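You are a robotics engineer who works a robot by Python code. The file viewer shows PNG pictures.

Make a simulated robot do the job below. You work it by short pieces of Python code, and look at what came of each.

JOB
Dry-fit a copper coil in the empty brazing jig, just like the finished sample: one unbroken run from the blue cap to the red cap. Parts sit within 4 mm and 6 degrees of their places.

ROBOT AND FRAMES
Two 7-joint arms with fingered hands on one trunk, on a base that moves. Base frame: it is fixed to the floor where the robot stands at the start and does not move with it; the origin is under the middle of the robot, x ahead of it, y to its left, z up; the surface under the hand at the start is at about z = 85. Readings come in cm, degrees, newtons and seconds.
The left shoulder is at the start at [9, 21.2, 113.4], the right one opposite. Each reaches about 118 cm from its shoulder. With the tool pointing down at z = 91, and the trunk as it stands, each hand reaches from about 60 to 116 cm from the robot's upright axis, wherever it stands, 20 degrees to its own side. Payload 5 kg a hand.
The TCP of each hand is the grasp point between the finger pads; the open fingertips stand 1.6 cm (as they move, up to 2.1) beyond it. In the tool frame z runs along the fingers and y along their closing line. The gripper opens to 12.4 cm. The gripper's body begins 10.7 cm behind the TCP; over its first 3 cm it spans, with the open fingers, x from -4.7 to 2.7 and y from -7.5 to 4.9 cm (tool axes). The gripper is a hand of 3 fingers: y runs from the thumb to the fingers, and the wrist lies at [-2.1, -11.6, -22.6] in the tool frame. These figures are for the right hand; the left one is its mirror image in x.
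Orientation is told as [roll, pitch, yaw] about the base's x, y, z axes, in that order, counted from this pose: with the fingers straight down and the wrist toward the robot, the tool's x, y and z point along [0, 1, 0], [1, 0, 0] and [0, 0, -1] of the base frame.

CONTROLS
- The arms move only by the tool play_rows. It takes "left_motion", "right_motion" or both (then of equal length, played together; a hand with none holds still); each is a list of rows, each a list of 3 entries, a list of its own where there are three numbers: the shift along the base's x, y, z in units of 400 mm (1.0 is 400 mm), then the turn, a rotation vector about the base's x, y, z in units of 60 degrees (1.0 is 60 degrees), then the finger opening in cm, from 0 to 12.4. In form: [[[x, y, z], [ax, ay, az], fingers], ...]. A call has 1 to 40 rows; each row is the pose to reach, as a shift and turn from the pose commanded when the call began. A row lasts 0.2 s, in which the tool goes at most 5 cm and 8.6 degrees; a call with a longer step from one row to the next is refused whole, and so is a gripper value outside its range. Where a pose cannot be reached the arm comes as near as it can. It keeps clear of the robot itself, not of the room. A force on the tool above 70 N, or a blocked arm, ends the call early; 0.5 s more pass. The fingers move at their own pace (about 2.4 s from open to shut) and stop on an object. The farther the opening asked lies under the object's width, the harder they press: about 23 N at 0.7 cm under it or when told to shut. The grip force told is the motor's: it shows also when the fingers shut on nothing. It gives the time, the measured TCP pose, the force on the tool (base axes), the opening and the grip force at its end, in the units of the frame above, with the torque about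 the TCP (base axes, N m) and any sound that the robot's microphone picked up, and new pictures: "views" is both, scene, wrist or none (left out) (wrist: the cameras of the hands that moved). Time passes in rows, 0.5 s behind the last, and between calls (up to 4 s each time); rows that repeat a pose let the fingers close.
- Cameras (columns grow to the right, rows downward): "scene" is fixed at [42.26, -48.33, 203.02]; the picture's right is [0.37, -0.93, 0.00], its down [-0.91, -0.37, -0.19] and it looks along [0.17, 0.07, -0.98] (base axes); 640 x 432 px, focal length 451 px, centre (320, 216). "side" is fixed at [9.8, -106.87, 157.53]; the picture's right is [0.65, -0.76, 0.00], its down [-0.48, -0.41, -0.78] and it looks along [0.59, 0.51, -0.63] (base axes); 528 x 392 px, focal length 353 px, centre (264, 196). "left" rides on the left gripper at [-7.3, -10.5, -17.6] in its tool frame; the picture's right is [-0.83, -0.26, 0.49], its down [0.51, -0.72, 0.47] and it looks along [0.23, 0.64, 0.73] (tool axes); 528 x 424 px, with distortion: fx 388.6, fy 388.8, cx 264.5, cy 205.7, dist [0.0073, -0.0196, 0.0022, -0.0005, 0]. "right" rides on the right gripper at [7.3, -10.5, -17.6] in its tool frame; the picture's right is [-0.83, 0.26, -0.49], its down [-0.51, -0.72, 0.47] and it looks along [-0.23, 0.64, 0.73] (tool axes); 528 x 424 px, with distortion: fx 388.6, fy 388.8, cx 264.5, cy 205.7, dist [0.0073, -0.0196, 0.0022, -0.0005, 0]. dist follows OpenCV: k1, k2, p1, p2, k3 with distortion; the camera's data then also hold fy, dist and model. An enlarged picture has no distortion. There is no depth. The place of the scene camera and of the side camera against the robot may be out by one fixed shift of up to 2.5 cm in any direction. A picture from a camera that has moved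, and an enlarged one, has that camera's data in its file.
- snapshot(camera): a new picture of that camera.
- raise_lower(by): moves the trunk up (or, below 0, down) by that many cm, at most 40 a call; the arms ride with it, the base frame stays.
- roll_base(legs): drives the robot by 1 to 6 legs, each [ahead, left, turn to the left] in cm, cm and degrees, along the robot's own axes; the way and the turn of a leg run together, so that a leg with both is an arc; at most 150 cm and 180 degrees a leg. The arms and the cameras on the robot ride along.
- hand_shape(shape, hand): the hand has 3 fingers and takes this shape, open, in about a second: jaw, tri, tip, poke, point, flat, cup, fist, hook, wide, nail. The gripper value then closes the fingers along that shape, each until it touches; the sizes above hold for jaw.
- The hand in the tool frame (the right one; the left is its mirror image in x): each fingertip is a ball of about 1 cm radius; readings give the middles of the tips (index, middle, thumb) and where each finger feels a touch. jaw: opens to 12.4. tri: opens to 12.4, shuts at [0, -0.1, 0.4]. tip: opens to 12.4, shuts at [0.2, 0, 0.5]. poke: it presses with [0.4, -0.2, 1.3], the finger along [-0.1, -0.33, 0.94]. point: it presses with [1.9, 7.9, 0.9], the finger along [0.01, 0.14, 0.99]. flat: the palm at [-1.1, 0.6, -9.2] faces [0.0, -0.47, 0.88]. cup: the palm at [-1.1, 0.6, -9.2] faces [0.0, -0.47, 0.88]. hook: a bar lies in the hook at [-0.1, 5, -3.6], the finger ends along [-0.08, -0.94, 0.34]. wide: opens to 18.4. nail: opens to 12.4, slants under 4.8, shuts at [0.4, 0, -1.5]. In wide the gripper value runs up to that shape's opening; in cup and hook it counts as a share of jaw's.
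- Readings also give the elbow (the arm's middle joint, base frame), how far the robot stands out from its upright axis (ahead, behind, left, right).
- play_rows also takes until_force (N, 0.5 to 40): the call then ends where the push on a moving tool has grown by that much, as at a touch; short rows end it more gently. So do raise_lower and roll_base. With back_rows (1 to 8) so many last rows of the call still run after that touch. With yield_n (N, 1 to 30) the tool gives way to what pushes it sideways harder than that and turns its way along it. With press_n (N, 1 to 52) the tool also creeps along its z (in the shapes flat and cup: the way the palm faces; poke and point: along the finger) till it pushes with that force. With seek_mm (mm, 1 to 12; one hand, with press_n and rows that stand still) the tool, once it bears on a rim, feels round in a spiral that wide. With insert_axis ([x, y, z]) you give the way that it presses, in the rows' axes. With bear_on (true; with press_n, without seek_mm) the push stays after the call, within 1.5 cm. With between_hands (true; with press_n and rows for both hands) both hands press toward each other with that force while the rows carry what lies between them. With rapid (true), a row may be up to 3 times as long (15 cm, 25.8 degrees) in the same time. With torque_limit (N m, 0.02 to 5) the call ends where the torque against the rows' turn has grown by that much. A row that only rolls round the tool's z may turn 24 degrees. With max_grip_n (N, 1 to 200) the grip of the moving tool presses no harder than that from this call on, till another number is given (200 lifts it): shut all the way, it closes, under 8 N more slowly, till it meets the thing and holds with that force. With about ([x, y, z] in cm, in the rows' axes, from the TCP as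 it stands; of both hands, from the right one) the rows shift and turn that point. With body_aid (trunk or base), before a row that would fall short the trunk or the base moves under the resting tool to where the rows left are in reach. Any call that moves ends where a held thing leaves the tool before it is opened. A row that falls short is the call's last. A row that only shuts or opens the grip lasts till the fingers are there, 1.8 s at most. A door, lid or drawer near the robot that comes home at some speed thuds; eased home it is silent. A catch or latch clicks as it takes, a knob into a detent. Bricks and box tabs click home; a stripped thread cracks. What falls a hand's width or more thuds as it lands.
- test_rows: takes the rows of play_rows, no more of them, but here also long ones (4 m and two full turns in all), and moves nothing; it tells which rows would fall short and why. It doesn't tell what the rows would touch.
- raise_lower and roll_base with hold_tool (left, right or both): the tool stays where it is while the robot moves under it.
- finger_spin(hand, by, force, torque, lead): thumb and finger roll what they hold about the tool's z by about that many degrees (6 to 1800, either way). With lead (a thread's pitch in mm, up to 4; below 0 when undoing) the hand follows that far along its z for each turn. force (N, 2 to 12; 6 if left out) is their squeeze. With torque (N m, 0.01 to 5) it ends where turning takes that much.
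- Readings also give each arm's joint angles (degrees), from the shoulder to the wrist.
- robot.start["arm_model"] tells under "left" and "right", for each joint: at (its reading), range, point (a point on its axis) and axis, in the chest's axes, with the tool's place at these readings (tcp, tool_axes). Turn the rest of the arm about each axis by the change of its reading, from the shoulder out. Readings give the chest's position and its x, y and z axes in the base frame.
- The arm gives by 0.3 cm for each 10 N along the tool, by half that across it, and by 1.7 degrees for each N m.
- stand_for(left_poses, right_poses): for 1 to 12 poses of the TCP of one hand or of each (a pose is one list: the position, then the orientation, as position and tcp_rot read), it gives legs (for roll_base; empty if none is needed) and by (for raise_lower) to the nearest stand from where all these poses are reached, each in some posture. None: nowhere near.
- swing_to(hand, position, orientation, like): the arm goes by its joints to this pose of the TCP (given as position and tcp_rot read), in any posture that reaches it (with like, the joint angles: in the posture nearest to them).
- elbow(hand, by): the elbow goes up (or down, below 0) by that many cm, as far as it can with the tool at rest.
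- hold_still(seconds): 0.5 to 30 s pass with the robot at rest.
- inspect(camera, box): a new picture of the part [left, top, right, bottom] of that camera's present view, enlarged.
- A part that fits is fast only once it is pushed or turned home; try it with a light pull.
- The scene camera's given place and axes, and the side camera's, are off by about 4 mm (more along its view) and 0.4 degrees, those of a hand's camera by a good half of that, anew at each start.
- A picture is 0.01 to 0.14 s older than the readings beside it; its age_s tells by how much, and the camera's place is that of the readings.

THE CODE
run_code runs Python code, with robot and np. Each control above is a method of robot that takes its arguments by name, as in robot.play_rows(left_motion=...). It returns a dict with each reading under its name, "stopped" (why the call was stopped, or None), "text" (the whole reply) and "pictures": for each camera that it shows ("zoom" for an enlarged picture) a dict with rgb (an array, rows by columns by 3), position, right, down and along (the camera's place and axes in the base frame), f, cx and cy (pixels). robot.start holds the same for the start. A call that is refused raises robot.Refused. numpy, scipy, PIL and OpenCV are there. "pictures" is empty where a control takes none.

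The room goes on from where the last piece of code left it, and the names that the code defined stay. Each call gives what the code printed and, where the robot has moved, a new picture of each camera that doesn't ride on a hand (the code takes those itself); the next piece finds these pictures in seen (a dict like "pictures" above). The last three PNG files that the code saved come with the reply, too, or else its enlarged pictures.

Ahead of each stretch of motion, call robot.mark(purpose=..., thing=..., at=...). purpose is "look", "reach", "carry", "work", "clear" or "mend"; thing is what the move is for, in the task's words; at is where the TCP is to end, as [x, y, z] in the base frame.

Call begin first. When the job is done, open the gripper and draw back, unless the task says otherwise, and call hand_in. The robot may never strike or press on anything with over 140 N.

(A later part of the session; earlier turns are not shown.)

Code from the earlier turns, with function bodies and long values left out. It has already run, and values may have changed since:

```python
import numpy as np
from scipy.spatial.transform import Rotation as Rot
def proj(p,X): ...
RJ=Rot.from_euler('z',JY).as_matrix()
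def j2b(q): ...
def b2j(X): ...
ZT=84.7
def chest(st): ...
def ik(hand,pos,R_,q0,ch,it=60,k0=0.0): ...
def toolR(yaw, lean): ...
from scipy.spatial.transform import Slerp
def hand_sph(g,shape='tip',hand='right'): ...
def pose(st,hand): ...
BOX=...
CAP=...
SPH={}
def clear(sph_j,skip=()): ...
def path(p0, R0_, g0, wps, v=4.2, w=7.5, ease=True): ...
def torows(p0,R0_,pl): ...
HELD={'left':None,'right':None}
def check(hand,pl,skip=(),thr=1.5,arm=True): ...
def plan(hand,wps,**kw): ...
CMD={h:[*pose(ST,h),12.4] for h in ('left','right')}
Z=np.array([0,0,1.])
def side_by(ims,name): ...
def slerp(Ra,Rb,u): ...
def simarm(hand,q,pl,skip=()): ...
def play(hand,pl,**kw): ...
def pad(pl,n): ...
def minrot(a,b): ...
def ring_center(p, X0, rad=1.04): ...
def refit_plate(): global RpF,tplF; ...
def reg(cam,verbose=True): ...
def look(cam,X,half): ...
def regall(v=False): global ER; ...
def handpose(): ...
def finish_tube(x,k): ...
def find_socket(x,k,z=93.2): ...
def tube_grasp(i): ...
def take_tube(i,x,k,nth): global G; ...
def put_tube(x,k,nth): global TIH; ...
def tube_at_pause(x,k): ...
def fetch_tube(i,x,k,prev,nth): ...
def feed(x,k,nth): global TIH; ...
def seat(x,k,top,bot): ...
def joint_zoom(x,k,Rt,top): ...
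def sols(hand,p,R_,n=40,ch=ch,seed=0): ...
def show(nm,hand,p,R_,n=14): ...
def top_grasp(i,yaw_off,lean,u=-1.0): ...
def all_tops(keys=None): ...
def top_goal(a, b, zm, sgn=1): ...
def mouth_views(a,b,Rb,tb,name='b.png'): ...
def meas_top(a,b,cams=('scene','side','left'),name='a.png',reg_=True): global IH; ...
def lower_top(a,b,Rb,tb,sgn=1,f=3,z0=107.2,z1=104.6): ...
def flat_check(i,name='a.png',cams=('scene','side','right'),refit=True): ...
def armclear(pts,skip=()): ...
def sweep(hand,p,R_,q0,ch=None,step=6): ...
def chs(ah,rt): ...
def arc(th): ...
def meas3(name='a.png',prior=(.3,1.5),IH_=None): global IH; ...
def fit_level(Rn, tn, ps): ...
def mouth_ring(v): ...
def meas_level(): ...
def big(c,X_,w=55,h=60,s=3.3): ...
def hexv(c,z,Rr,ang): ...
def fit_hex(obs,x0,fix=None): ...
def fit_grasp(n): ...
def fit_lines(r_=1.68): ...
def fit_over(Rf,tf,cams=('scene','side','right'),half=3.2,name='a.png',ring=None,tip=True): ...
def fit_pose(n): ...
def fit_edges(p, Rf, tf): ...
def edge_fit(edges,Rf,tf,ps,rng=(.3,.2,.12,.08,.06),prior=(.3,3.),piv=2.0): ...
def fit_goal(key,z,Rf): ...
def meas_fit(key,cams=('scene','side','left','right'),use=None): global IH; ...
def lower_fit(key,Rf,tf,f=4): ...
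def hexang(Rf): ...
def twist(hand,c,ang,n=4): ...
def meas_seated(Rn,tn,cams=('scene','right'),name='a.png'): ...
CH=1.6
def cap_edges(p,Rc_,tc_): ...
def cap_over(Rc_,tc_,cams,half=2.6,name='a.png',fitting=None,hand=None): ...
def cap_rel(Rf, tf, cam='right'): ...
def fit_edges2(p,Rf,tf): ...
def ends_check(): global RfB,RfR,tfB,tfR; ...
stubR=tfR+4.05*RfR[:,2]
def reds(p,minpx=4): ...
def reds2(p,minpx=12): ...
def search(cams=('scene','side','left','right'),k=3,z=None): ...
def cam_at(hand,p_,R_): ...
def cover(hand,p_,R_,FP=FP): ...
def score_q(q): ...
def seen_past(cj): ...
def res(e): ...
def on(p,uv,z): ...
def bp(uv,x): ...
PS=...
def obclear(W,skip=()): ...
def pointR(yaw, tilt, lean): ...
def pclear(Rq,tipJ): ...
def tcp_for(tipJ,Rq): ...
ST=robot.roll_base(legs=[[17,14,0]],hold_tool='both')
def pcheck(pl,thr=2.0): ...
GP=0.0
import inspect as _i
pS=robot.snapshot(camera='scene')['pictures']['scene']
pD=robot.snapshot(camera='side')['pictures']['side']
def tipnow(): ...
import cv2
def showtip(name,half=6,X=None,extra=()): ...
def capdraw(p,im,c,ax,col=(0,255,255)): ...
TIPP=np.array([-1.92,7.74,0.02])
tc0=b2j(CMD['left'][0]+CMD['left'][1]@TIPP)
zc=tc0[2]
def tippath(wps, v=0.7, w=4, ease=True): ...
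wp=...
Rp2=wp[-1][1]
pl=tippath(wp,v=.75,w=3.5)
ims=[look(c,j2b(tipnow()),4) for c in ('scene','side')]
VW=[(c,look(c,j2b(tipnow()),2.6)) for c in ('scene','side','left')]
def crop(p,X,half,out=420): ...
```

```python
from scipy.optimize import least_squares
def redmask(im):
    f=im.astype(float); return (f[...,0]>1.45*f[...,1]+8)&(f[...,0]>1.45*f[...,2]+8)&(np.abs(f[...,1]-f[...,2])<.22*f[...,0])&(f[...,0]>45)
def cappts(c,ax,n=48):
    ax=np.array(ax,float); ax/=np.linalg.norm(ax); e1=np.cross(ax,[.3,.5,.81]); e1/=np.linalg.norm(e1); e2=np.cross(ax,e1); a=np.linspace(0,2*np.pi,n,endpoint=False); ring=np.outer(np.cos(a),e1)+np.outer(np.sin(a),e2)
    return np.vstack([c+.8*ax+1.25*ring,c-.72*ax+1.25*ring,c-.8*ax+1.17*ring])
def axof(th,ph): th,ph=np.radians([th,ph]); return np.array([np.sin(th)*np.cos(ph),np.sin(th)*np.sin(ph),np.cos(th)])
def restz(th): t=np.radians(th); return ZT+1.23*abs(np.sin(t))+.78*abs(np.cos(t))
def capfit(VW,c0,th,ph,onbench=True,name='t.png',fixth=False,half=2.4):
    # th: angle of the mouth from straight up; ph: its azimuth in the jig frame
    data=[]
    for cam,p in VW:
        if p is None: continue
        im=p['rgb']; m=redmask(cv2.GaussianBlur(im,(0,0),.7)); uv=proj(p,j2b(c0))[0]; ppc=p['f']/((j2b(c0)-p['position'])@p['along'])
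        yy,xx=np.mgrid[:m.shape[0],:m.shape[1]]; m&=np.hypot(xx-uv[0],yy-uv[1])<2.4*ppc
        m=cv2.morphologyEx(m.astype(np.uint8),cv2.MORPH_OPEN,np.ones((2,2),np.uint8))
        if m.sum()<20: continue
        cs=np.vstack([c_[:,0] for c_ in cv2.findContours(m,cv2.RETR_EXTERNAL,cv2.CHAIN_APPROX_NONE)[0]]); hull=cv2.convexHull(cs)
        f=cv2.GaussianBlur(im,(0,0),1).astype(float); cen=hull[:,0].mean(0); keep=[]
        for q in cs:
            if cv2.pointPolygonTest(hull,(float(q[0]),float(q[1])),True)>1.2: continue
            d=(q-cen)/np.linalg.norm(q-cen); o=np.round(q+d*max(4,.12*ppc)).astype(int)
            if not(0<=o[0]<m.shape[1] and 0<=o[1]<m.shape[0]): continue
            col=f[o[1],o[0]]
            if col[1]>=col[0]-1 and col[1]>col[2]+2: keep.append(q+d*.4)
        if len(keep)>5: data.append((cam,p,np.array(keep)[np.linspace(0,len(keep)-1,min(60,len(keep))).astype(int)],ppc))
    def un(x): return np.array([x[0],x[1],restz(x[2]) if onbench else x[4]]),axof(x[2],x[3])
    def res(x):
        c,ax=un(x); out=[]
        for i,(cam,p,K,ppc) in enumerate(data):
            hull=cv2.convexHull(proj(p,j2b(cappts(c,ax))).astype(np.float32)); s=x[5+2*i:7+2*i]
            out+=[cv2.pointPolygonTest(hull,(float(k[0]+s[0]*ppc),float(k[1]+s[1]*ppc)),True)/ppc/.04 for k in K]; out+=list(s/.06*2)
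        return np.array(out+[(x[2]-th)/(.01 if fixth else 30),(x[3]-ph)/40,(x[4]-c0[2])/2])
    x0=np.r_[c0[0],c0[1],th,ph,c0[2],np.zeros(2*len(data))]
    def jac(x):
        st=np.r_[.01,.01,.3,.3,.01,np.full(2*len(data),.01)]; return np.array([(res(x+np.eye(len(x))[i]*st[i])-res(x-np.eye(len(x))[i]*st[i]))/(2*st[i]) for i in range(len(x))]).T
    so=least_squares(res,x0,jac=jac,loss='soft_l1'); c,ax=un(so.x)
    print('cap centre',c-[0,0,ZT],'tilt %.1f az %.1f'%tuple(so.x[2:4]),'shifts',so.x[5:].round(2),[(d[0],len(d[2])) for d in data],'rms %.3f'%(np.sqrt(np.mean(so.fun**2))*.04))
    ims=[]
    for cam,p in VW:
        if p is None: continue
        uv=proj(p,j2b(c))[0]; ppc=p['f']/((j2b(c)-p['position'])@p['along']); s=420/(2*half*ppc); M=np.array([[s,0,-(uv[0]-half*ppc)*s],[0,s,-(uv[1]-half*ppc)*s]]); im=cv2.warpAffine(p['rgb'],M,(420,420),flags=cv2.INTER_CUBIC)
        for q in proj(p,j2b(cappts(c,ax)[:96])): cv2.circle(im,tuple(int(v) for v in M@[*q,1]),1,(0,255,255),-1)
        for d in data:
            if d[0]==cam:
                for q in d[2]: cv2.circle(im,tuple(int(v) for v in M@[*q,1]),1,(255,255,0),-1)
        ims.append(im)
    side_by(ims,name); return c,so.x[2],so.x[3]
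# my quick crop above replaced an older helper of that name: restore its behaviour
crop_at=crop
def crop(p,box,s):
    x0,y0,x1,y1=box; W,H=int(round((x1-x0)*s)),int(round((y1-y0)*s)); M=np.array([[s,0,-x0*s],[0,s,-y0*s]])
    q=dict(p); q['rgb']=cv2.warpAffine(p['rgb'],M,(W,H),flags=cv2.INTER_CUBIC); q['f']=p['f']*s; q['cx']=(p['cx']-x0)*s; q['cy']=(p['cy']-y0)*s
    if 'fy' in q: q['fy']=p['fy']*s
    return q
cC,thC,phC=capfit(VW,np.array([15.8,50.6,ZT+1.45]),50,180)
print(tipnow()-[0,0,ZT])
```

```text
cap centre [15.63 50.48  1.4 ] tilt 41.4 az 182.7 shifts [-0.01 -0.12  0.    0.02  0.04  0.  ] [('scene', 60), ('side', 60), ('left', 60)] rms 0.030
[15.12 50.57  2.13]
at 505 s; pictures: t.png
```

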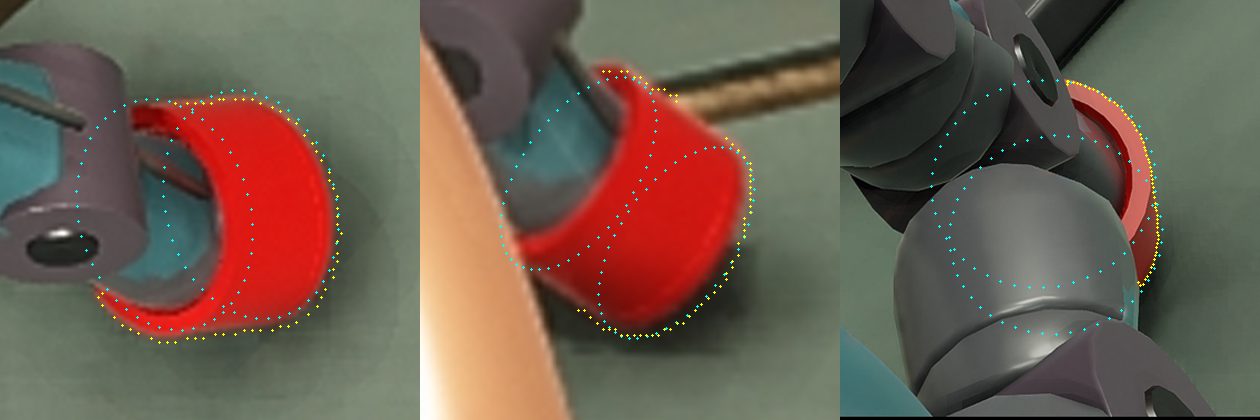

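```python
FD=np.array([.01,.14,.99]); FD/=np.linalg.norm(FD)
def fing(Rq):
    f=-(RJ.T@Rq@FD); return np.degrees(np.arccos(f[2])),np.degrees(np.arctan2(f[1],f[0]))%360
def alignR(Rq,L,psi,roll):
    f0=-(Rq@FD); f1=RJ@axof(L,psi); v=np.cross(f0,f1); A=Rot.from_rotvec(v/np.linalg.norm(v)*np.arccos(f0@f1)).as_matrix()
    return Rot.from_rotvec(f1*np.radians(roll)).as_matrix()@A@Rq
print(fing(Rp2))
TIPP=np.array([-1.88,7.85,-0.02])
tc0=b2j(CMD['left'][0]+CMD['left'][1]@TIPP); print(tc0-[0,0,ZT])
q0=ST['left_joint angles']; ch=chest(ST)
for psi in (180,190,200,210,220,235):
    for roll in (-60,-45,-30,-15,0):
        Rq=alignR(Rp2,54,psi,roll); d=axof(90,psi); e=np.array([tc0[0],tc0[1],ZT+1.6])+3.2*d
        c1=pclear(Rq,e)[:2]; c2=pclear(Rq,e-1.9*d)[:1]
        q=q0; mg=99
        for u in np.linspace(.2,1,5):
            Ru=slerp(Rp2,Rq,u); q,err,m,pts=ik('left',j2b(tc0+(e-tc0)*u)-Ru@TIPP,Ru,q,ch,12,.02); mg=min(mg,m if err<.5 else -err)
        print(psi,roll,'rot %.0f'%np.degrees(Rot.from_matrix(Rq@Rp2.T).magnitude()),c1,c2,'mg %.0f'%mg,np.round(q),np.round(b2j(pts[3])),np.round(b2j(pts[5])))
```

```text
(np.float64(22.19511915133917), np.float64(158.43535115008066))
[15.1  50.59  2.05]
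180 -60 rot 68 [(-0.1, 'cyl', 16), (1.3, 'table', 0)] [(-0.1, 'cyl', 16)] mg 27 [108.  64. -83. 117.  88. -26. -74.] [-47.  86. 107.] [ -7.  67. 103.]
180 -45 rot 56 [(-0.7, 'cyl', 16), (0.5, 'kitplate', 15)] [(-1.6, 'cyl', 25)] mg 25 [107.  66. -87. 119.  76. -15. -52.] [-49.  86. 106.] [ -9.  67. 100.]
180 -30 rot 45 [(-1.0, 'cyl', 23), (-0.6, 'table', 14)] [(-1.2, 'cyl', 24)] mg 23 [ 95.  67. -78. 121.  42. -12. -10.] [-51.  86. 103.] [-12.  66.  97.]
180 -15 rot 37 [(-3.5, 'cyl', 23), (-2.1, 'table', 14)] [(-3.5, 'cyl', 23)] mg 20 [ 77.  66. -63. 124.  13. -15.  24.] [-53.  84.  97.] [-14.  64.  93.]
180 0 rot 34 [(-3.2, 'table', 14), (-2.3, 'cyl', 23)] [(-3.2, 'table', 14)] mg 17 [ 66.  63. -54. 127.  -6. -22.  49.] [-55.  82.  93.] [-16.  61.  91.]
190 -60 rot 69 [(1.3, 'table', 0), (1.7, 'cyl', 15)] [(1.3, 'cyl', 15)] mg 22 [111.  63. -85. 122.  64. -32. -51.] [-45.  86. 108.] [ -8.  63. 105.]
190 -45 rot 57 [(1.3, 'cyl', 16), (1.3, 'table', 12)] [(0.1, 'cyl', 25)] mg 20 [105.  65. -83. 124.  48. -26. -27.] [-48.  86. 106.] [-10.  63. 102.]
190 -30 rot 47 [(0.1, 'table', 12), (0.8, 'cyl', 23)] [(0.1, 'table', 12)] mg 18 [ 95.  66. -76. 126.  25. -24.   2.] [-50.  86. 102.] [-13.  62.  98.]
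190 -15 rot 39 [(-1.3, 'table', 14), (-0.6, 'cyl', 23)] [(-1.3, 'table', 14)] mg 15 [ 82.  65. -68. 129.   5. -28.  28.] [-52.  84.  98.] [-15.  60.  95.]
190 0 rot 36 [(-2.7, 'table', 14), (0.5, 'cyl', 23)] [(-2.7, 'table', 14)] mg 13 [ 73.  63. -62. 131. -11. -35.  49.] [-53.  83.  95.] [-17.  57.  92.]
200 -60 rot 71 [(1.3, 'table', 0), (1.7, 'riser', 3)] [(1.3, 'table', 0)] mg 18 [114.  60. -85. 126.  52. -44. -39.] [-43.  86. 108.] [ -8.  58. 107.]
200 -45 rot 59 [(1.3, 'table', 0), (1.6, 'riser', 3)] [(1.3, 'table', 0)] mg 16 [107.  62. -83. 128.  38. -39. -18.] [-46.  86. 106.] [-11.  59. 104.]
200 -30 rot 49 [(0.7, 'table', 12), (1.4, 'riser', 3)] [(0.7, 'table', 12)] mg 14 [ 98.  64. -79. 130.  20. -38.   5.] [-48.  85. 103.] [-13.  58. 100.]
200 -15 rot 42 [(-0.4, 'table', 12), (1.0, 'riser', 11)] [(-0.4, 'table', 12)] mg 12 [ 89.  63. -74. 132.   3. -42.  27.] [-49.  85.  99.] [-15.  56.  97.]
200 0 rot 39 [(-2.0, 'table', 14), (0.2, 'riser', 11)] [(-2.0, 'table', 14)] mg 10 [ 81.  61. -71. 134. -10. -48.  46.] [-50.  83.  96.] [-17.  54.  94.]
210 -60 rot 73 [(1.3, 'table', 0), (2.0, 'riser', 3)] [(1.3, 'table', 0)] mg 17 [117.  55. -87. 127.  47. -56. -32.] [-39.  85. 109.] [ -7.  54. 109.]
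210 -45 rot 61 [(1.3, 'table', 0), (1.7, 'riser', 11)] [(1.3, 'table', 0)] mg 14 [111.  58. -85. 130.  34. -53. -14.] [-42.  85. 107.] [-10.  54. 106.]
210 -30 rot 52 [(0.9, 'riser', 11), (1.3, 'table', 0)] [(1.3, 'table', 0)] mg 11 [104.  60. -83. 133.  20. -53.   6.] [-44.  85. 104.] [-13.  54. 102.]
210 -15 rot 45 [(0.1, 'riser', 11), (0.2, 'table', 12)] [(0.2, 'table', 12)] mg 9 [ 96.  60. -80. 135.   5. -56.  24.] [-45.  84. 100.] [-15.  52.  99.]
210 0 rot 43 [(-1.1, 'table', 14), (-0.4, 'riser', 11)] [(-1.1, 'table', 14)] mg 8 [ 88.  57. -77. 136.  -8. -62.  41.] [-45.  83.  96.] [-16.  50.  96.]
220 -60 rot 74 [(1.3, 'table', 0), (2.5, 'riser', 11)] [(1.3, 'table', 0)] mg 17 [121.  49. -89. 127.  47. -68. -28.] [-34.  83. 111.] [ -5.  49. 111.]
220 -45 rot 64 [(1.3, 'table', 0), (1.6, 'riser', 11)] [(1.3, 'table', 0)] mg 13 [116.  52. -88. 131.  35. -66. -12.] [-37.  84. 108.] [ -9.  50. 108.]
220 -30 rot 55 [(0.7, 'riser', 11), (1.3, 'table', 0)] [(1.3, 'table', 0)] mg 10 [109.  54. -86. 134.  22. -66.   5.] [-39.  84. 105.] [-11.  49. 104.]
220 -15 rot 49 [(0.1, 'riser', 11), (1.0, 'table', 12)] [(1.0, 'table', 12)] mg 8 [102.  54. -84. 136.   9. -70.  22.] [-40.  84. 102.] [-14.  48. 101.]
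220 0 rot 46 [(-0.8, 'riser', 13), (-0.2, 'table', 12)] [(-0.2, 'table', 12)] mg 7 [ 94.  52. -82. 137.  -4. -75.  37.] [-40.  83.  97.] [-15.  46.  97.]
235 -60 rot 78 [(1.2, 'table', 0), (3.4, 'riser', 11)] [(1.2, 'table', 0)] mg 23 [126.  39. -93. 121.  53. -82. -25.] [-27.  79. 114.] [ -1.  43. 113.]
235 -45 rot 68 [(1.3, 'table', 0), (2.5, 'riser', 11)] [(1.3, 'table', 0)] mg 17 [123.  43. -92. 127.  42. -81.  -9.] [-29.  81. 112.] [ -5.  44. 110.]
235 -30 rot 60 [(1.3, 'table', 0), (1.4, 'riser', 13)] [(1.3, 'table', 0)] mg 13 [118.  45. -91. 131.  31. -83.   6.] [-31.  81. 109.] [ -8.  44. 107.]
235 -15 rot 54 [(-0.0, 'riser', 13), (1.3, 'table', 0)] [(0.8, 'riser', 13)] mg 10 [112.  45. -90. 134.  18. -87.  20.] [-32.  81. 105.] [-10.  42. 104.]
235 0 rot 52 [(-1.3, 'riser', 13), (0.8, 'table', 12)] [(-0.7, 'riser', 13)] mg 9 [105.  44. -89. 135.   6. -93.  33.] [-32.  80. 101.] [-12.  41. 101.]
at 505 s; pictures: none, as the robot has not moved
```

```python
PSI=200; Rp3=alignR(Rp2,54,PSI,-43); dd=axof(90,195)
def rollrows(us,tc0):
    out=[]
    for u in us:
        Ru=slerp(Rp2,Rp3,u); f=-(RJ.T@Ru@FD); th=np.arctan2(f@dd,f[2])+np.radians(22-4*u)
        s=2.07*(np.sin(th-np.radians(36.5))-np.sin(np.radians(42-36.5)))+1.0*min(u/.6,1)+.3*u
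        tp=np.array([tc0[0],tc0[1],ZT+1.23*np.sin(th)+1.66*np.cos(th)])+s*dd
        out.append((j2b(tp)-Ru@TIPP,Ru,GP))
    return out
tcA=tc0.copy()
for u in np.linspace(0,1,6):
    (p_,Ru,g),=rollrows([u],tcA); print(round(u,1),np.round(fing(Ru)),b2j(p_+Ru@TIPP)-[0,0,ZT],pclear(Ru,b2j(p_+Ru@TIPP))[:2])
n=12; us=.6*(1-np.cos(np.pi*np.arange(1,n+1)/n))/2
pl=rollrows(us,tcA); w=pcheck(pl)
assert all(v[0]>.9 for v in w.values())
robot.mark(purpose='mend',thing='red cap',at=[float(x) for x in pl[-1][0]])
r=play('left',pl,until_force=3.5)
print(tipnow()-[0,0,ZT], ST['left_fingertips'][0], b2j(CMD['left'][0]+CMD['left'][1]@TIPP)-[0,0,ZT])
VW=[(c,look(c,j2b(tipnow()),2.8)) for c in ('scene','side','left')]
cC,thC,phC=capfit(VW,np.r_[tipnow()[:2]-.6*dd[:2],ZT+1.45],55,190)
```

```text
0.0 [ 22. 158.] [15.17 50.61  2.06] [(2.1, 'table', 12), (2.8, 'cyl', 16)]
0.2 [ 25. 177.] [14.6  50.45  2.04] [(2.0, 'table', 12), (2.8, 'cyl', 16)]
0.4 [ 31. 189.] [14.02 50.3   2.  ] [(2.0, 'table', 12), (2.9, 'cyl', 16)]
0.6 [ 38. 196.] [13.43 50.14  1.92] [(1.9, 'table', 12), (3.0, 'cyl', 16)]
0.8 [ 46. 199.] [13.15 50.06  1.82] [(1.7, 'table', 0), (3.1, 'cyl', 16)]
1.0 [ 54. 200.] [12.88 49.99  1.68] [(1.4, 'table', 0), (2.2, 'riser', 3)]
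 rows 12 {'table': (1.9, 'row7', 13)} margin 21 [106.  62. -80. 123.  51. -40.  -7.] [-45.  86. 105.]
 t=508.1 posJ=[ 9.32 57.07 86.74] F=[-0.38  0.38  0.2 ] T=[ 0.04 -0.03  0.01] gap=0.04 grip=0.0 q=[109, 62, -83, 124, 51, -39, -5] elbow=[-45.  86. 106.] back=29.0
   ['left_touch: [[-1.92, 7.73, -0.05], -, -]']
   errJ [-0.13 -0.09  0.02] rot [-0.03  0.08  0.05]
[13.24 50.19  1.91] [-1.85, 7.7, 0.02] [13.43 50.14  1.92]
cap centre [13.97 50.13  1.45] tilt 60.4 az 188.5 shifts [-0.02 -0.14  0.01 -0.01  0.16 -0.12] [('scene', 60), ('side', 33), ('left', 60)] rms 0.036
at 508 s; pictures: scene, side, t.png
```

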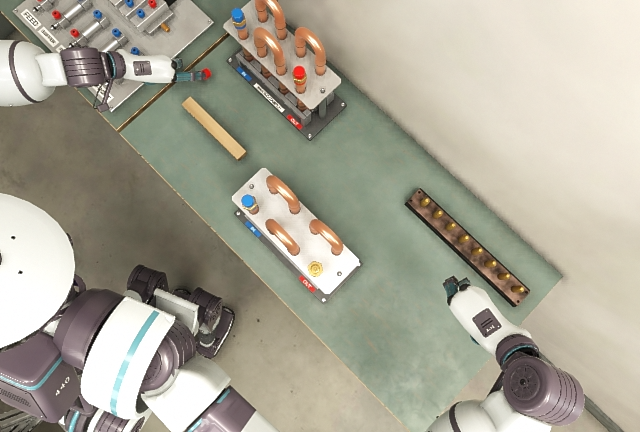

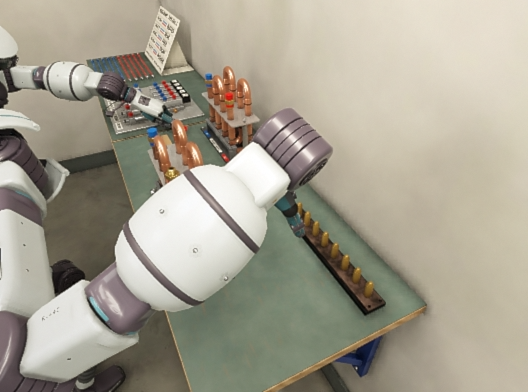

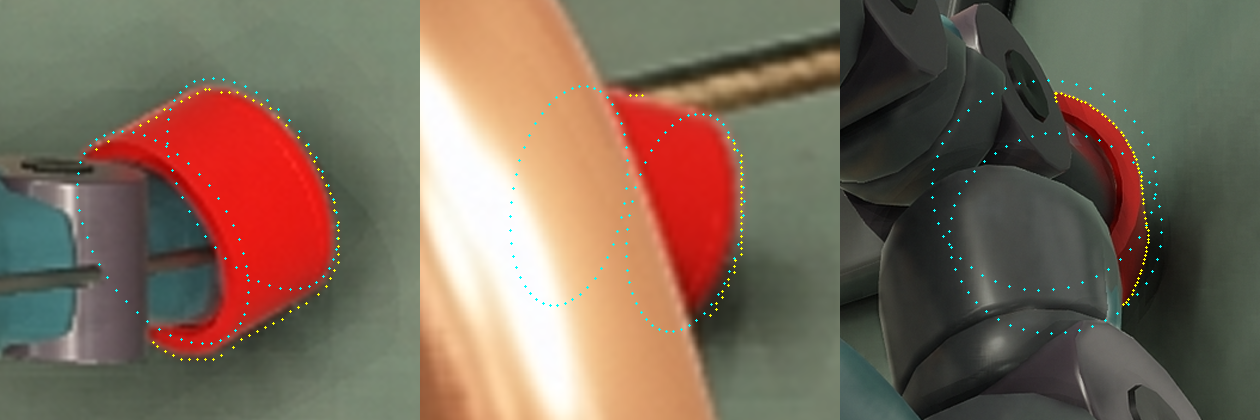

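```python
us=[.62,.66,.72,.79,.86,.93,.98,1.0]
pl=rollrows(us,tcA); e0=b2j(pl[-1][0]+pl[-1][1]@TIPP); d2=axof(90,192)
for s,z in [(.15,1.6),(.35,1.54),(.65,1.52),(1.0,1.52),(1.4,1.55),(1.8,1.62),(2.05,1.75)]:
    tp=np.r_[e0[:2]+s*d2[:2],ZT+z]; pl.append((j2b(tp)-Rp3@TIPP,Rp3,GP))
w=pcheck(pl); assert all(v[0]>.8 for v in w.values())
robot.mark(purpose='mend',thing='red cap',at=[float(x) for x in pl[-1][0]])
r=play('left',pl,until_force=3.5)
print(tipnow()-[0,0,ZT], ST['left_fingertips'][0], b2j(CMD['left'][0]+CMD['left'][1]@TIPP)-[0,0,ZT])
VW=[(c,look(c,j2b([13.2,50,ZT+1.3]),3.2)) for c in ('scene','side','left')]
cC,thC,phC=capfit(VW,np.array([13.4,50.0,ZT+1.25]),90,190,half=3)
```

```text
rows 15 {'table': (1.2, 'row9', 1), 'riser': (1.2, 'row13', 3)} margin 14 [104.  64. -80. 130.  36. -39. -16.] [-47.  86. 105.]
 t=511.5 posJ=[ 8.03 56.94 88.28] F=[ 0.22 -0.78  0.4 ] T=[ 0.   -0.01 -0.02] gap=11.91 grip=0.1 q=[108, 64, -85, 130, 35, -38, -14] elbow=[-47.  86. 107.] back=29.0
   ['left_touch: [[-1.81, 7.82, 0.05], -, -]']
   errJ [ 0.07 -0.01  0.04] rot [-0.02 -0.09 -0.06]
[10.84 49.81  1.79] [-1.86, 7.58, 0.02] [10.88 49.57  1.75]
cap centre [13.05 49.43  1.31] tilt 96.0 az 173.7 shifts [0.01 0.38 0.06 0.04] [('scene', 60), ('left', 60)] rms 0.333
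at 512 s; pictures: scene, side, t.png
```

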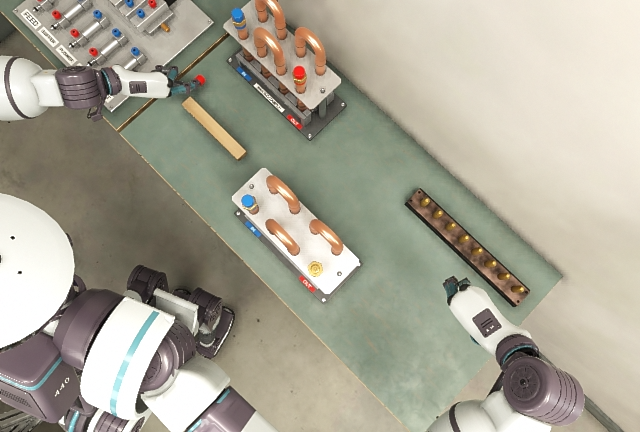

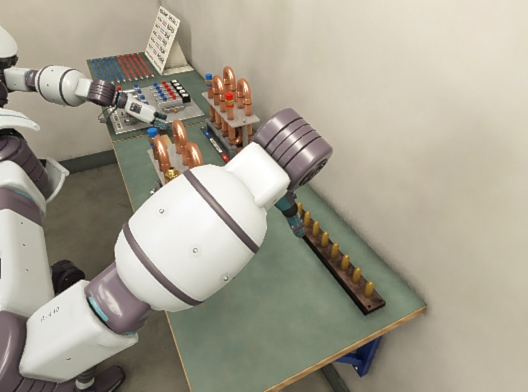

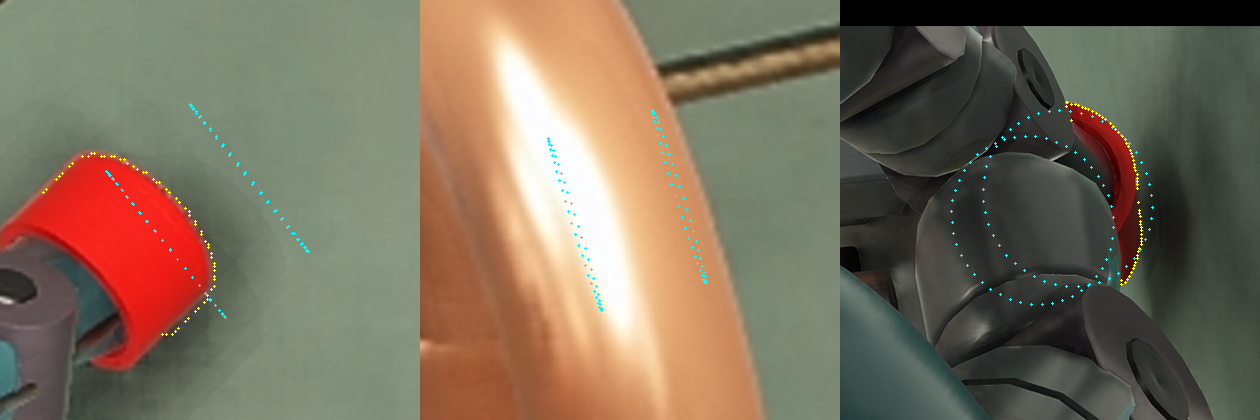

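```python
VW=[(c,look(c,j2b([11.6,49.8,ZT+1.4]),3.2)) for c in ('scene','left')]
cC,thC,phC=capfit(VW,np.array([11.7,49.9,ZT+1.45]),70,180,onbench=False,half=3)
print('lowest point',cC[2]-restz(thC))
side_by([p['rgb'] for c,p in VW],'u.png')
```

```text
cap centre [11.57 49.75  1.72] tilt 74.7 az 192.3 shifts [-0.01 -0.16  0.01 -0.1 ] [('scene', 60), ('left', 60)] rms 0.040
lowest point 0.3298920339041729
at 512 s; pictures: t.png, u.png
```

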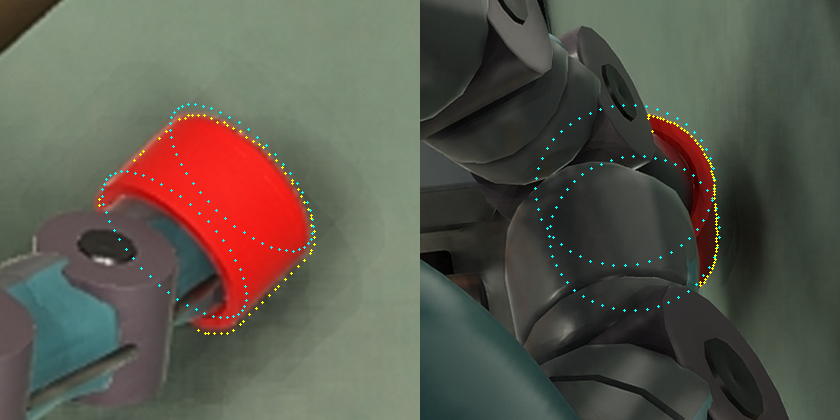

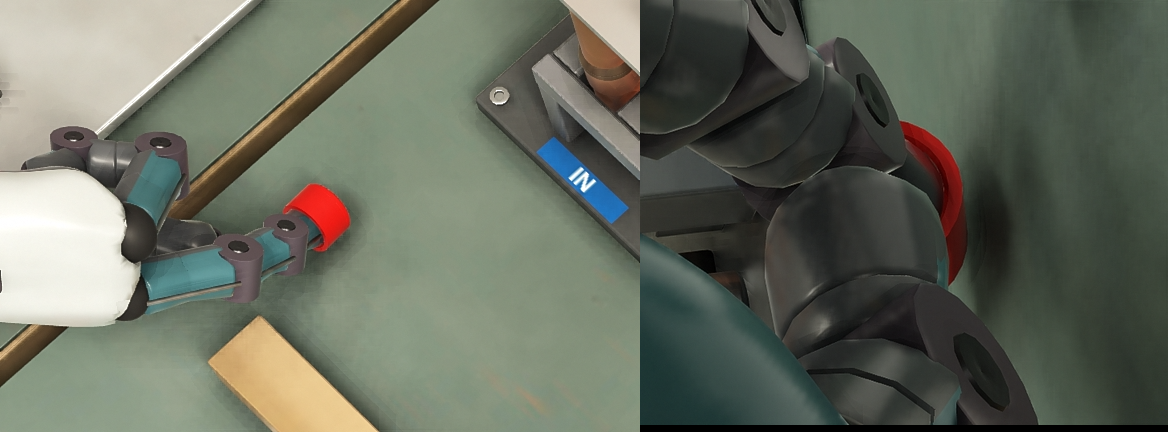

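```python
print({k:np.array(v).shape for k,v in SPH.items()})
print([ (j['range']) for j in robot.start['arm_model']['left']['joints']] if 'joints' in robot.start['arm_model']['left'] else robot.start['arm_model']['left'])
print('scene',b2j(pS['position']),'side',b2j(pD['position']))
for h in ('left','right'):
    q,err,m,pts=ik(h,*CMD[h][:2],ST[h+'_joint angles'],chest(ST),8,.02); print(h,np.round(b2j(pts)).tolist(),np.round(q))
print(HELD, b2j(stubR), CH)
```

```text
{'c4': (15, 4), 'c1': (15, 4), 'c2': (15, 4), 'c3': (15, 4), 'top1': (15, 4), 'top2': (15, 4), 'top3': (15, 4)}
{'at': [129.05, 19.81, -52.64, 96.14, 60.06, -115.17, 59.49], 'range': [[-66.0, 170.0], [-23.0, 147.0], [-147.0, 147.0], [2.0, 144.0], [-164.0, 164.0], [-115.0, 115.0], [-172.0, 172.0]], 'point': [[2.0, 12.79, 0.0], [2.0, 21.17, 0.0], [12.48, 26.04, 8.51], [36.33, 34.7, 30.66], [35.33, 24.61, 41.13], [27.82, 1.19, 58.37], [33.01, 1.19, 56.56]], 'axis': [[0.0, -1.0, 0.0], [-0.6301, 0.0, 0.7765], [-0.7306, -0.3389, -0.5928], [0.6605, -0.5709, -0.4876], [0.2502, 0.7797, -0.5739], [-0.2837, -0.5077, -0.8135], [-0.9442, 0.0, 0.3293]], 'slides': [False, False, False, False, False, False, False], 'tcp': [49.98, -0.94, 46.06], 'tool_axes': [[0.0, 1.0, -0.0001], [0.8312, 0.0001, 0.5559], [0.5559, 0.0, -0.8312]]}
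scene [ -7.84 -13.54 203.02] side [-14.86 -80.11 157.53]
left [[-49.0, 31.0, 113.0], [-52.0, 39.0, 113.0], [-52.0, 53.0, 111.0], [-47.0, 86.0, 106.0], [-34.0, 79.0, 105.0], [-12.0, 59.0, 104.0], [-8.0, 57.0, 101.0]] [107.  64. -84. 130.  34. -38. -14.]
right [[-39.0, 7.0, 113.0], [-36.0, -0.0, 113.0], [-36.0, -15.0, 112.0], [-33.0, -48.0, 112.0], [-20.0, -50.0, 119.0], [7.0, -47.0, 132.0], [8.0, -44.0, 128.0]] [131. 114. -70.  98. 121. -88. -72.]
{'left': None, 'right': None} [ -3.27  -9.73 109.13] 1.6
at 512 s; pictures: none, as the robot has not moved
```

```python
tL,RL=pose(ST,'left')
aT=RL.T@RJ@(-axof(thC,phC)); cT=RL.T@(j2b(cC)-tL); print('cap in left tool',cT,aT)
print(BOX.keys(),CAP.keys())
ch=chest(ST); qL0=np.array(ST['left_joint angles']); qR0=np.array(ST['right_joint angles'])
RL0=CMD['left'][1]; pR0,RR0=CMD['right'][:2]
def allclear(W,skip=()):
    o=clear(W,skip); o.update({'o_'+k:v for k,v in obclear(W).items()}); return min((round(float(d.min()),1),n,int(d.argmin())) for n,d in o.items())
def armW(pts): return np.array([[*b2j(pts[3]+(pts[5]-pts[3])*u),rr] for u,rr in zip(np.linspace(0,.85,7),[7,6.5,7,8.3,8.3,7.5,6])])
def minrot(v0,v1):
    v=np.cross(v0,v1); n=np.linalg.norm(v); return Rot.from_rotvec(v/max(n,1e-9)*np.arctan2(n,v0@v1)).as_matrix()
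def follow(hand,q,p0,R0_,p1,R1,n=8):
    mg=99; sl=Slerp([0,1],Rot.from_matrix([R0_,R1]))
    for u in np.linspace(1/n,1,n):
        q,err,m,pts=ik(hand,p0+(p1-p0)*u,sl(u).as_matrix(),q,ch,6,.02); mg=min(mg,m if err<.7 else -err)
    return q,mg,pts
ang=lambda A,B: np.degrees(Rot.from_matrix(A@B.T).magnitude())
import time; t_=time.time(); resL=[]
for H in ([12,30,118],[12,20,122],[5,28,122],[15,5,125],[8,15,128],[0,25,130]):
  for el in (25,45,65,85):
    for az in ((-30,-60,-90,-120) if el<80 else (-60,)):
      a=RJ@axof(90-el,az); A=minrot(RL0@aT,a)@RL0
      for roll in range(-120,121,30):
        Rq=Rot.from_rotvec(a*np.radians(roll)).as_matrix()@A; p_=j2b(H)-Rq@cT
        c=allclear(np.c_[b2j(PS[:,:3]@Rq.T+p_),PS[:,3]])
        if c[0]<2.5: continue
        q,mg,pts=follow('left',qL0,CMD['left'][0],RL0,p_,Rq)
        if mg<8: continue
        c2=allclear(armW(pts))
        if c2[0]<2.5: continue
        resL.append((ang(Rq,RL0),H,el,az,roll,mg,c,c2,q,Rq,pts))
print(len(resL),time.time()-t_)
for r_ in sorted(resL,key=lambda x:x[0])[:40]: print('%.0f'%r_[0],r_[1:5],'mg %.0f'%r_[5],r_[6],r_[7],np.round(r_[8]).astype(int).tolist(),np.round(b2j(r_[10][5])))
```

```text
cap in left tool [-1.55  7.99  0.54] [0.34 0.29 0.89]
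dict_keys(['table', 'wall', 'jigbase', 'railF', 'railB', 'samplebase', 'sample', 'sampletop', 'rack', 'plate', 'riser', 'valvekit']) dict_keys(['postI', 'postO', 'T-3.3_0', 'T3.3_0', 'peg0', 'peg1', 'peg2', 'T3.3_1', 'T-3.3_1', 'T3.3_2', 'T-3.3_2', 'T3.3_3', 'T-3.3_3', 'peg3', 'peg4', 'peg5', 'peg6', 'peg7', 'fitB', 'fitR'])
65 15.311039209365845
58 ([12, 30, 118], 25, -30, 0) mg 12 (11.6, 'valvekit', 25) (14.0, 'valvekit', 4) [127, 54, -87, 124, 40, 6, -31] [ -5.  55. 118.]
58 ([12, 20, 122], 25, -30, 0) mg 10 (13.7, 'o_stubes', 13) (13.8, 'valvekit', 3) [122, 43, -75, 126, 33, -10, -24] [ -5.  45. 122.]
58 ([15, 5, 125], 25, -30, 0) mg 9 (11.4, 'top1', 5) (10.6, 'valvekit', 0) [122, 22, -72, 121, 24, -26, -18] [ -2.  30. 125.]
64 ([12, 30, 118], 25, -30, -30) mg 14 (7.4, 'valvekit', 25) (7.7, 'valvekit', 4) [121, 51, -89, 116, 48, 25, -18] [ -0.  57. 111.]
64 ([12, 20, 122], 25, -30, -30) mg 13 (11.2, 'o_stubes', 15) (5.4, 'valvekit', 3) [108, 40, -70, 120, 38, 6, -12] [ -0.  47. 115.]
64 ([5, 28, 122], 25, -30, -30) mg 12 (11.8, 'valvekit', 25) (10.7, 'valvekit', 4) [116, 56, -79, 127, 49, 16, -18] [ -7.  55. 115.]
64 ([8, 15, 128], 25, -30, -30) mg 10 (16.0, 'top1', 11) (7.2, 'valvekit', 0) [108, 35, -62, 126, 34, -7, -6] [ -4.  42. 121.]
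81 ([12, 30, 118], 25, -60, 0) mg 12 (7.3, 'o_stubes', 15) (19.3, 'valvekit', 6) [153, 38, -123, 100, 40, 56, -24] [  9.  60. 119.]
81 ([12, 20, 122], 25, -60, 0) mg 14 (9.6, 'o_stubes', 25) (18.8, 'o_stubes', 6) [154, 33, -118, 103, 47, 47, -26] [  9.  50. 123.]
81 ([15, 5, 125], 25, -60, 0) mg 13 (7.2, 'o_stubes', 25) (15.3, 'o_stubes', 6) [149, 20, -106, 99, 50, 33, -27] [ 12.  35. 126.]
81 ([8, 15, 128], 25, -60, 0) mg 10 (14.8, 'o_stubes', 25) (23.5, 'o_stubes', 6) [159, 32, -114, 109, 51, 40, -25] [  5.  45. 129.]
81 ([0, 25, 130], 25, -60, 0) mg 11 (23.5, 'top1', 0) (11.1, 'valvekit', 0) [107, 40, -45, 117, 144, -41, -128] [ -3.  55. 131.]
81 ([5, 28, 122], 25, -30, -60) mg 14 (4.6, 'valvekit', 24) (3.4, 'valvekit', 4) [109, 51, -81, 123, 61, 32, -12] [ -4.  52. 106.]
81 ([0, 25, 130], 25, -30, -60) mg 10 (13.2, 'valvekit', 24) (6.3, 'valvekit', 4) [97, 47, -58, 132, 65, 12, -13] [ -9.  49. 114.]
86 ([0, 25, 130], 25, -60, -30) mg 10 (18.5, 'o_stubes', 24) (3.3, 'valvekit', 2) [97, 33, -41, 112, 154, -45, -116] [  2.  55. 124.]
86 ([12, 30, 118], 25, -60, 30) mg 13 (11.0, 'o_stubes', 13) (22.5, 'valvekit', 5) [157, 46, -120, 112, 36, 35, -45] [  1.  58. 123.]
86 ([12, 20, 122], 25, -60, 30) mg 11 (13.5, 'o_stubes', 13) (25.8, 'valvekit', 5) [155, 39, -111, 115, 41, 24, -46] [  1.  48. 127.]
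86 ([15, 5, 125], 25, -60, 30) mg 10 (12.7, 'top1', 3) (22.7, 'o_stubes', 6) [148, 24, -97, 110, 41, 8, -45] [  4.  33. 130.]
89 ([12, 30, 118], 45, -60, 0) mg 13 (7.1, 'valvekit', 25) (4.1, 'valvekit', 3) [108, 46, -71, 107, 12, 39, -28] [  5.  59. 111.]
89 ([12, 20, 122], 45, -60, 0) mg 12 (9.4, 'o_stubes', 25) (5.3, 'valvekit', 3) [109, 37, -69, 111, 9, 26, -26] [  5.  49. 115.]
89 ([5, 28, 122], 45, -60, 0) mg 11 (11.5, 'valvekit', 25) (7.7, 'valvekit', 4) [107, 51, -67, 119, 13, 32, -26] [ -2.  57. 115.]
89 ([8, 15, 128], 45, -60, 0) mg 9 (13.5, 'o_stubes', 25) (9.1, 'valvekit', 0) [114, 35, -68, 118, 11, 16, -23] [  1.  44. 121.]
93 ([12, 30, 118], 45, -60, -30) mg 15 (4.4, 'valvekit', 24) (5.7, 'valvekit', 4) [123, 38, -96, 94, 35, 63, -22] [ 13.  58. 107.]
93 ([12, 30, 118], 45, -60, 30) mg 9 (10.2, 'valvekit', 24) (3.3, 'valvekit', 4) [94, 47, -54, 121, -19, 18, -27] [ -4.  56. 113.]
93 ([12, 20, 122], 45, -60, -30) mg 14 (3.8, 'o_stubes', 24) (6.7, 'valvekit', 3) [119, 32, -86, 98, 32, 50, -21] [ 13.  48. 111.]
93 ([5, 28, 122], 45, -60, -30) mg 14 (8.4, 'valvekit', 24) (8.7, 'valvekit', 4) [125, 45, -94, 107, 38, 56, -23] [  6.  56. 111.]
93 ([8, 15, 128], 45, -60, -30) mg 13 (7.7, 'o_stubes', 24) (9.7, 'valvekit', 3) [119, 31, -80, 106, 34, 39, -20] [  9.  43. 117.]
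93 ([0, 25, 130], 45, -60, -30) mg 12 (16.6, 'valvekit', 24) (15.2, 'valvekit', 4) [133, 47, -93, 116, 45, 49, -24] [  1.  53. 119.]
98 ([12, 30, 118], 25, -60, 60) mg 8 (11.4, 'o_stubes', 0) (20.6, 'valvekit', 5) [146, 53, -102, 125, 21, 8, -60] [ -7.  54. 123.]
104 ([5, 28, 122], 45, -60, -60) mg 15 (3.0, 'valvekit', 24) (5.3, 'valvekit', 6) [129, 35, -106, 99, 50, 75, -9] [ 11.  52. 105.]
104 ([0, 25, 130], 45, -60, -60) mg 14 (10.5, 'o_stubes', 24) (12.3, 'valvekit', 5) [135, 38, -104, 109, 56, 68, -10] [  6.  49. 113.]
107 ([15, 5, 125], 25, -90, 0) mg 14 (2.5, 'o_stubes', 25) (9.1, 'o_stubes', 6) [149, 4, -113, 70, 38, 75, -14] [ 26.  33. 127.]
109 ([12, 30, 118], 45, -90, 0) mg 14 (4.8, 'o_stubes', 16) (7.9, 'valvekit', 3) [120, 36, -85, 88, 15, 69, -34] [ 16.  60. 112.]
109 ([5, 28, 122], 45, -90, 0) mg 13 (8.6, 'sampletop', 25) (10.4, 'valvekit', 3) [121, 42, -83, 101, 17, 61, -33] [  9.  58. 116.]
109 ([8, 15, 128], 45, -90, 0) mg 12 (4.4, 'o_stubes', 25) (11.9, 'valvekit', 0) [123, 29, -77, 100, 15, 48, -30] [ 12.  45. 122.]
109 ([0, 25, 130], 45, -90, 0) mg 11 (12.9, 'o_stubes', 25) (16.9, 'valvekit', 3) [129, 45, -83, 109, 24, 54, -32] [  4.  55. 124.]
110 ([12, 30, 118], 25, -90, 30) mg 14 (8.2, 'o_stubes', 15) (19.5, 'sampletop', 6) [149, 33, -117, 88, 24, 71, -40] [ 15.  60. 123.]
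110 ([12, 20, 122], 25, -90, 30) mg 13 (5.1, 'o_stubes', 25) (16.4, 'o_stubes', 6) [152, 28, -113, 91, 27, 62, -39] [ 15.  50. 127.]
110 ([5, 28, 122], 25, -90, 30) mg 10 (12.6, 'o_stubes', 25) (24.8, 'o_stubes', 6) [156, 39, -117, 100, 26, 66, -39] [  8.  58. 127.]
110 ([15, 5, 125], 25, -90, 30) mg 13 (7.7, 'o_stubes', 25) (14.7, 'o_stubes', 6) [150, 14, -106, 86, 29, 53, -36] [ 18.  35. 130.]
at 512 s; pictures: none, as the robot has not moved
```

```python
SR=hand_sph(5.0,'jaw','right'); stubJ=b2j(stubR); t_=time.time(); res=[]
cands=[]
for H in ([10,14,122],[10,20,120],[12,8,124],[8,22,124],[12,28,118]):
  for el,az in ((35,-70),(35,-90),(45,-70),(45,-90),(55,-70),(55,-90),(65,-90)):
    a=RJ@axof(90-el,az); A=minrot(RL0@aT,a)@RL0; best=None
    for roll in (-15,0,15,30,45):
        Rq=Rot.from_rotvec(a*np.radians(roll)).as_matrix()@A; p_=j2b(H)-Rq@cT
        c=allclear(np.c_[b2j(PS[:,:3]@Rq.T+p_),PS[:,3]])
        if c[0]<3: continue
        q,mg,pts=follow('left',qL0,CMD['left'][0],RL0,p_,Rq); c2=allclear(armW(pts))
        if mg<9 or c2[0]<3: continue
        s=ang(Rq,RL0)-2*min(c[0],c2[0],8)
        if best is None or s<best[0]: best=(s,roll,Rq,p_,q,mg,c,c2,pts)
    if best is None: continue
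    bestR=None
    for yaw in (20,40,60,80,100):
        Rf=toolR(yaw,0); Rr=minrot(Rf[:,2],-a)@Rf; pr=j2b(H)+a*.8
        q,mg,pts=follow('right',qR0,pR0,RR0,pr,Rr); c=min(allclear(np.c_[b2j(SR[:,:3]@Rr.T+pr),SR[:,3]]),allclear(armW(pts)))
        q2,mg2,pts2=follow('right',q,pr,Rr,stubR+Z*1.0,Rf)
        if min(mg,mg2)<8 or c[0]<3: continue
        s=ang(Rr,RR0)+ang(Rf,Rr)
        if bestR is None or s<bestR[0]: bestR=(s,yaw,mg,mg2,c,q,q2,pts)
    if bestR: print(H,el,az,'L rot %.0f'%ang(best[2],RL0),'roll',best[1],'mg %.0f'%best[5],best[6][:2],best[7][:2],np.round(best[4]).astype(int).tolist(),'| R rot %.0f'%bestR[0],'yaw',bestR[1],'mg %.0f %.0f'%bestR[2:4],bestR[4][:2],np.round(bestR[5]).astype(int).tolist(),np.round(b2j(bestR[7][3])))
print(time.time()-t_)
```

```text
[10, 14, 122] 45 -70 L rot 96 roll 0 mg 11 (7.9, 'o_stubes') (5.5, 'valvekit') [111, 32, -71, 109, 8, 30, -27] | R rot 101 yaw 80 mg 10 11 (9.2, 'top1') [128, 87, -71, 117, 154, -48, -28] [-12. -42. 115.]
[10, 14, 122] 45 -90 L rot 110 roll 15 mg 11 (3.6, 'o_stubes') (3.0, 'valvekit') [108, 28, -65, 105, -6, 39, -31] | R rot 96 yaw 80 mg 15 11 (9.2, 'top1') [132, 91, -74, 123, 149, -39, -35] [-15. -44. 114.]
[10, 20, 120] 45 -70 L rot 96 roll -15 mg 13 (5.9, 'o_stubes') (6.8, 'valvekit') [117, 35, -83, 101, 22, 48, -26] | R rot 101 yaw 80 mg 16 11 (6.9, 'top2') [126, 82, -71, 119, 148, -42, -25] [ -8. -40. 115.]
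[10, 20, 120] 45 -90 L rot 110 roll 15 mg 12 (3.6, 'o_stubes') (3.1, 'valvekit') [106, 33, -64, 104, -5, 45, -33] | R rot 96 yaw 80 mg 18 11 (6.7, 'top2') [129, 86, -74, 126, 141, -31, -30] [-11. -41. 115.]
[8, 22, 124] 35 -90 L rot 111 roll 30 mg 11 (8.6, 'o_stubes') (17.2, 'valvekit') [131, 40, -86, 105, 12, 47, -40] | R rot 116 yaw 80 mg 10 11 (6.2, 'top2') [132, 86, -77, 129, 154, -22, -39] [-11. -42. 115.]
[8, 22, 124] 45 -70 L rot 96 roll 0 mg 12 (10.0, 'o_stubes') (9.0, 'valvekit') [116, 41, -74, 110, 15, 37, -28] | R rot 101 yaw 80 mg 20 11 (7.9, 'top2') [127, 79, -67, 120, 143, -42, -15] [ -6. -38. 115.]
[8, 22, 124] 45 -90 L rot 110 roll 15 mg 11 (6.2, 'o_stubes') (6.8, 'valvekit') [110, 37, -65, 106, 0, 45, -32] | R rot 96 yaw 80 mg 17 11 (8.5, 'top2') [130, 83, -69, 127, 134, -32, -17] [ -9. -40. 115.]
[12, 28, 118] 45 -70 L rot 96 roll 0 mg 14 (6.7, 'o_stubes') (5.4, 'valvekit') [113, 42, -77, 102, 14, 48, -31] | R rot 101 yaw 80 mg 24 11 (3.1, 'top2') [124, 72, -72, 117, 140, -36, -20] [ -2. -34. 114.]
[12, 28, 118] 45 -90 L rot 109 roll 0 mg 14 (3.8, 'o_splate') (7.4, 'valvekit') [119, 35, -83, 89, 14, 67, -34] | R rot 97 yaw 100 mg 15 15 (3.2, 'top2') [126, 73, -74, 118, 149, -36, -56] [ -2. -35. 115.]
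13.239466905593872
at 512 s; pictures: none, as the robot has not moved
```

```python
robot.mark(purpose='mend',thing='red cap',at=[float(x) for x in CMD['right'][0]])
ST=robot.hand_shape(shape='tri',hand='right'); print(ST['right_fingertips'],ST['right_finger_gap'],ST['right_shape']); CMD['right'][2]=ST['right_finger_gap']
print([l for l in ST['text'].split('\n') if 'touch' in l], ST['left_fingertips'][0])
VW=[(c,look(c,j2b([11.6,49.8,ZT+1.4]),3.2)) for c in ('scene','left')]
cC,thC,phC=capfit(VW,cC,thC,phC,onbench=False,half=3)
H=np.array([9,20,123.]); aH=RJ@axof(45,-70); RLH=minrot(RL0@aT,aH)@RL0
sl=Slerp([0,1],Rot.from_matrix([RL0,RLH]))
def cappath(wps,v,w):
    p0,R0_,g0=CMD['left']; q=path(p0+R0_@cT,R0_,g0,[(j2b(a),b,GP) for a,b in wps],v=v,w=w); return [(p_-Rq@cT,Rq,g) for p_,Rq,g in q]
plL=cappath([([11.8,49.3,91],sl(.05).as_matrix()),([12,46,100],sl(.3).as_matrix()),([11,36,112],sl(.65).as_matrix()),(H,RLH)],2.6,5)
pcheck(plL,4)
print([(round(float(b2j(p_+Rq@cT)[2]-ZT)),round(90-fing(Rq)[0]),allclear(np.c_[b2j(PS[:,:3]@Rq.T+p_),PS[:,3]])[0]) for p_,Rq,g in plL])
Rf=toolR(80,0); RRH=minrot(Rf[:,2],-aH)@Rf; pRH=j2b(H)+aH*8.0
plR=plan('right',[(j2b([13,-22,124]),slerp(RR0,RRH,.3),9),(pRH,RRH,6.0)],v=3.0,w=5)
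check('right',plR,thr=5); simarm('right',qR0,plR); print(len(plL),len(plR))
n=max(len(plL),len(plR))
print(robot.test_rows(left_motion=torows(*CMD['left'][:2],pad(plL,n)),right_motion=torows(*CMD['right'][:2],pad(plR,n)))['text'][:900])
```

```text
[[1.09, 7.12, 0.35], [-1.28, 6.74, 0.51], [0.0, -7.23, 0.18]] 12.03 tri
['left_touch: [[-1.93, 7.99, 0.05], -, -]'] [-1.92, 7.75, 0.11]
cap centre [11.74 49.6   1.66] tilt 75.1 az 185.4 shifts [-0.01 -0.2   0.02 -0.08] [('scene', 60), ('left', 60)] rms 0.038
 rows 23 {'table': (2.2, 'row0', 1), 'cyl': (3.6, 'row0', 15), 'riser': (1.9, 'row0', 1)} margin 14 [124.  40. -85. 110.  28.  38. -41.] [-27.  79. 113.]
[(3, 35, -2.8), (5, 34, -2.4), (7, 31, -2.3), (9, 28, -1.0), (11, 24, -0.6), (12, 21, -0.4), (14, 17, -0.1), (16, 14, 0.2), (18, 10, 0.6), (19, 7, 1.0), (21, 3, 1.5), (23, 0, 2.2), (25, -4, 2.9), (26, -7, 3.6), (28, -10, 4.5), (29, -13, 5.3), (31, -16, 6.3), (32, -18, 7.7), (33, -21, 9.4), (35, -23, 11.1), (36, -26, 11.3), (38, -28, 9.5), (38, -28, 8.9)]
 rows 21 near: {} joint margin 17 q [117.  81. -51. 113. 146. -53. -17.]
  arm clearance (np.float64(12.0), 'top2', 20) margin 17 q [117.  81. -51. 113. 146. -53. -17.] elbow [ -8. -39. 114.]
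23 21
every row is in reach
left fingertips at the last pose, as now bent (base frame): [[71.0, -23.7, 122.5], [75.4, -12.9, 122.7], [73.6, -19.4, 120.9]]
right fingertips at the last pose, as now bent (base frame): [[73.5, -24.8, 133.2], [75.3, -25.9, 132.0], [66.8, -33.8, 124.1]]
at 512 s; pictures: scene, side, t.png
```

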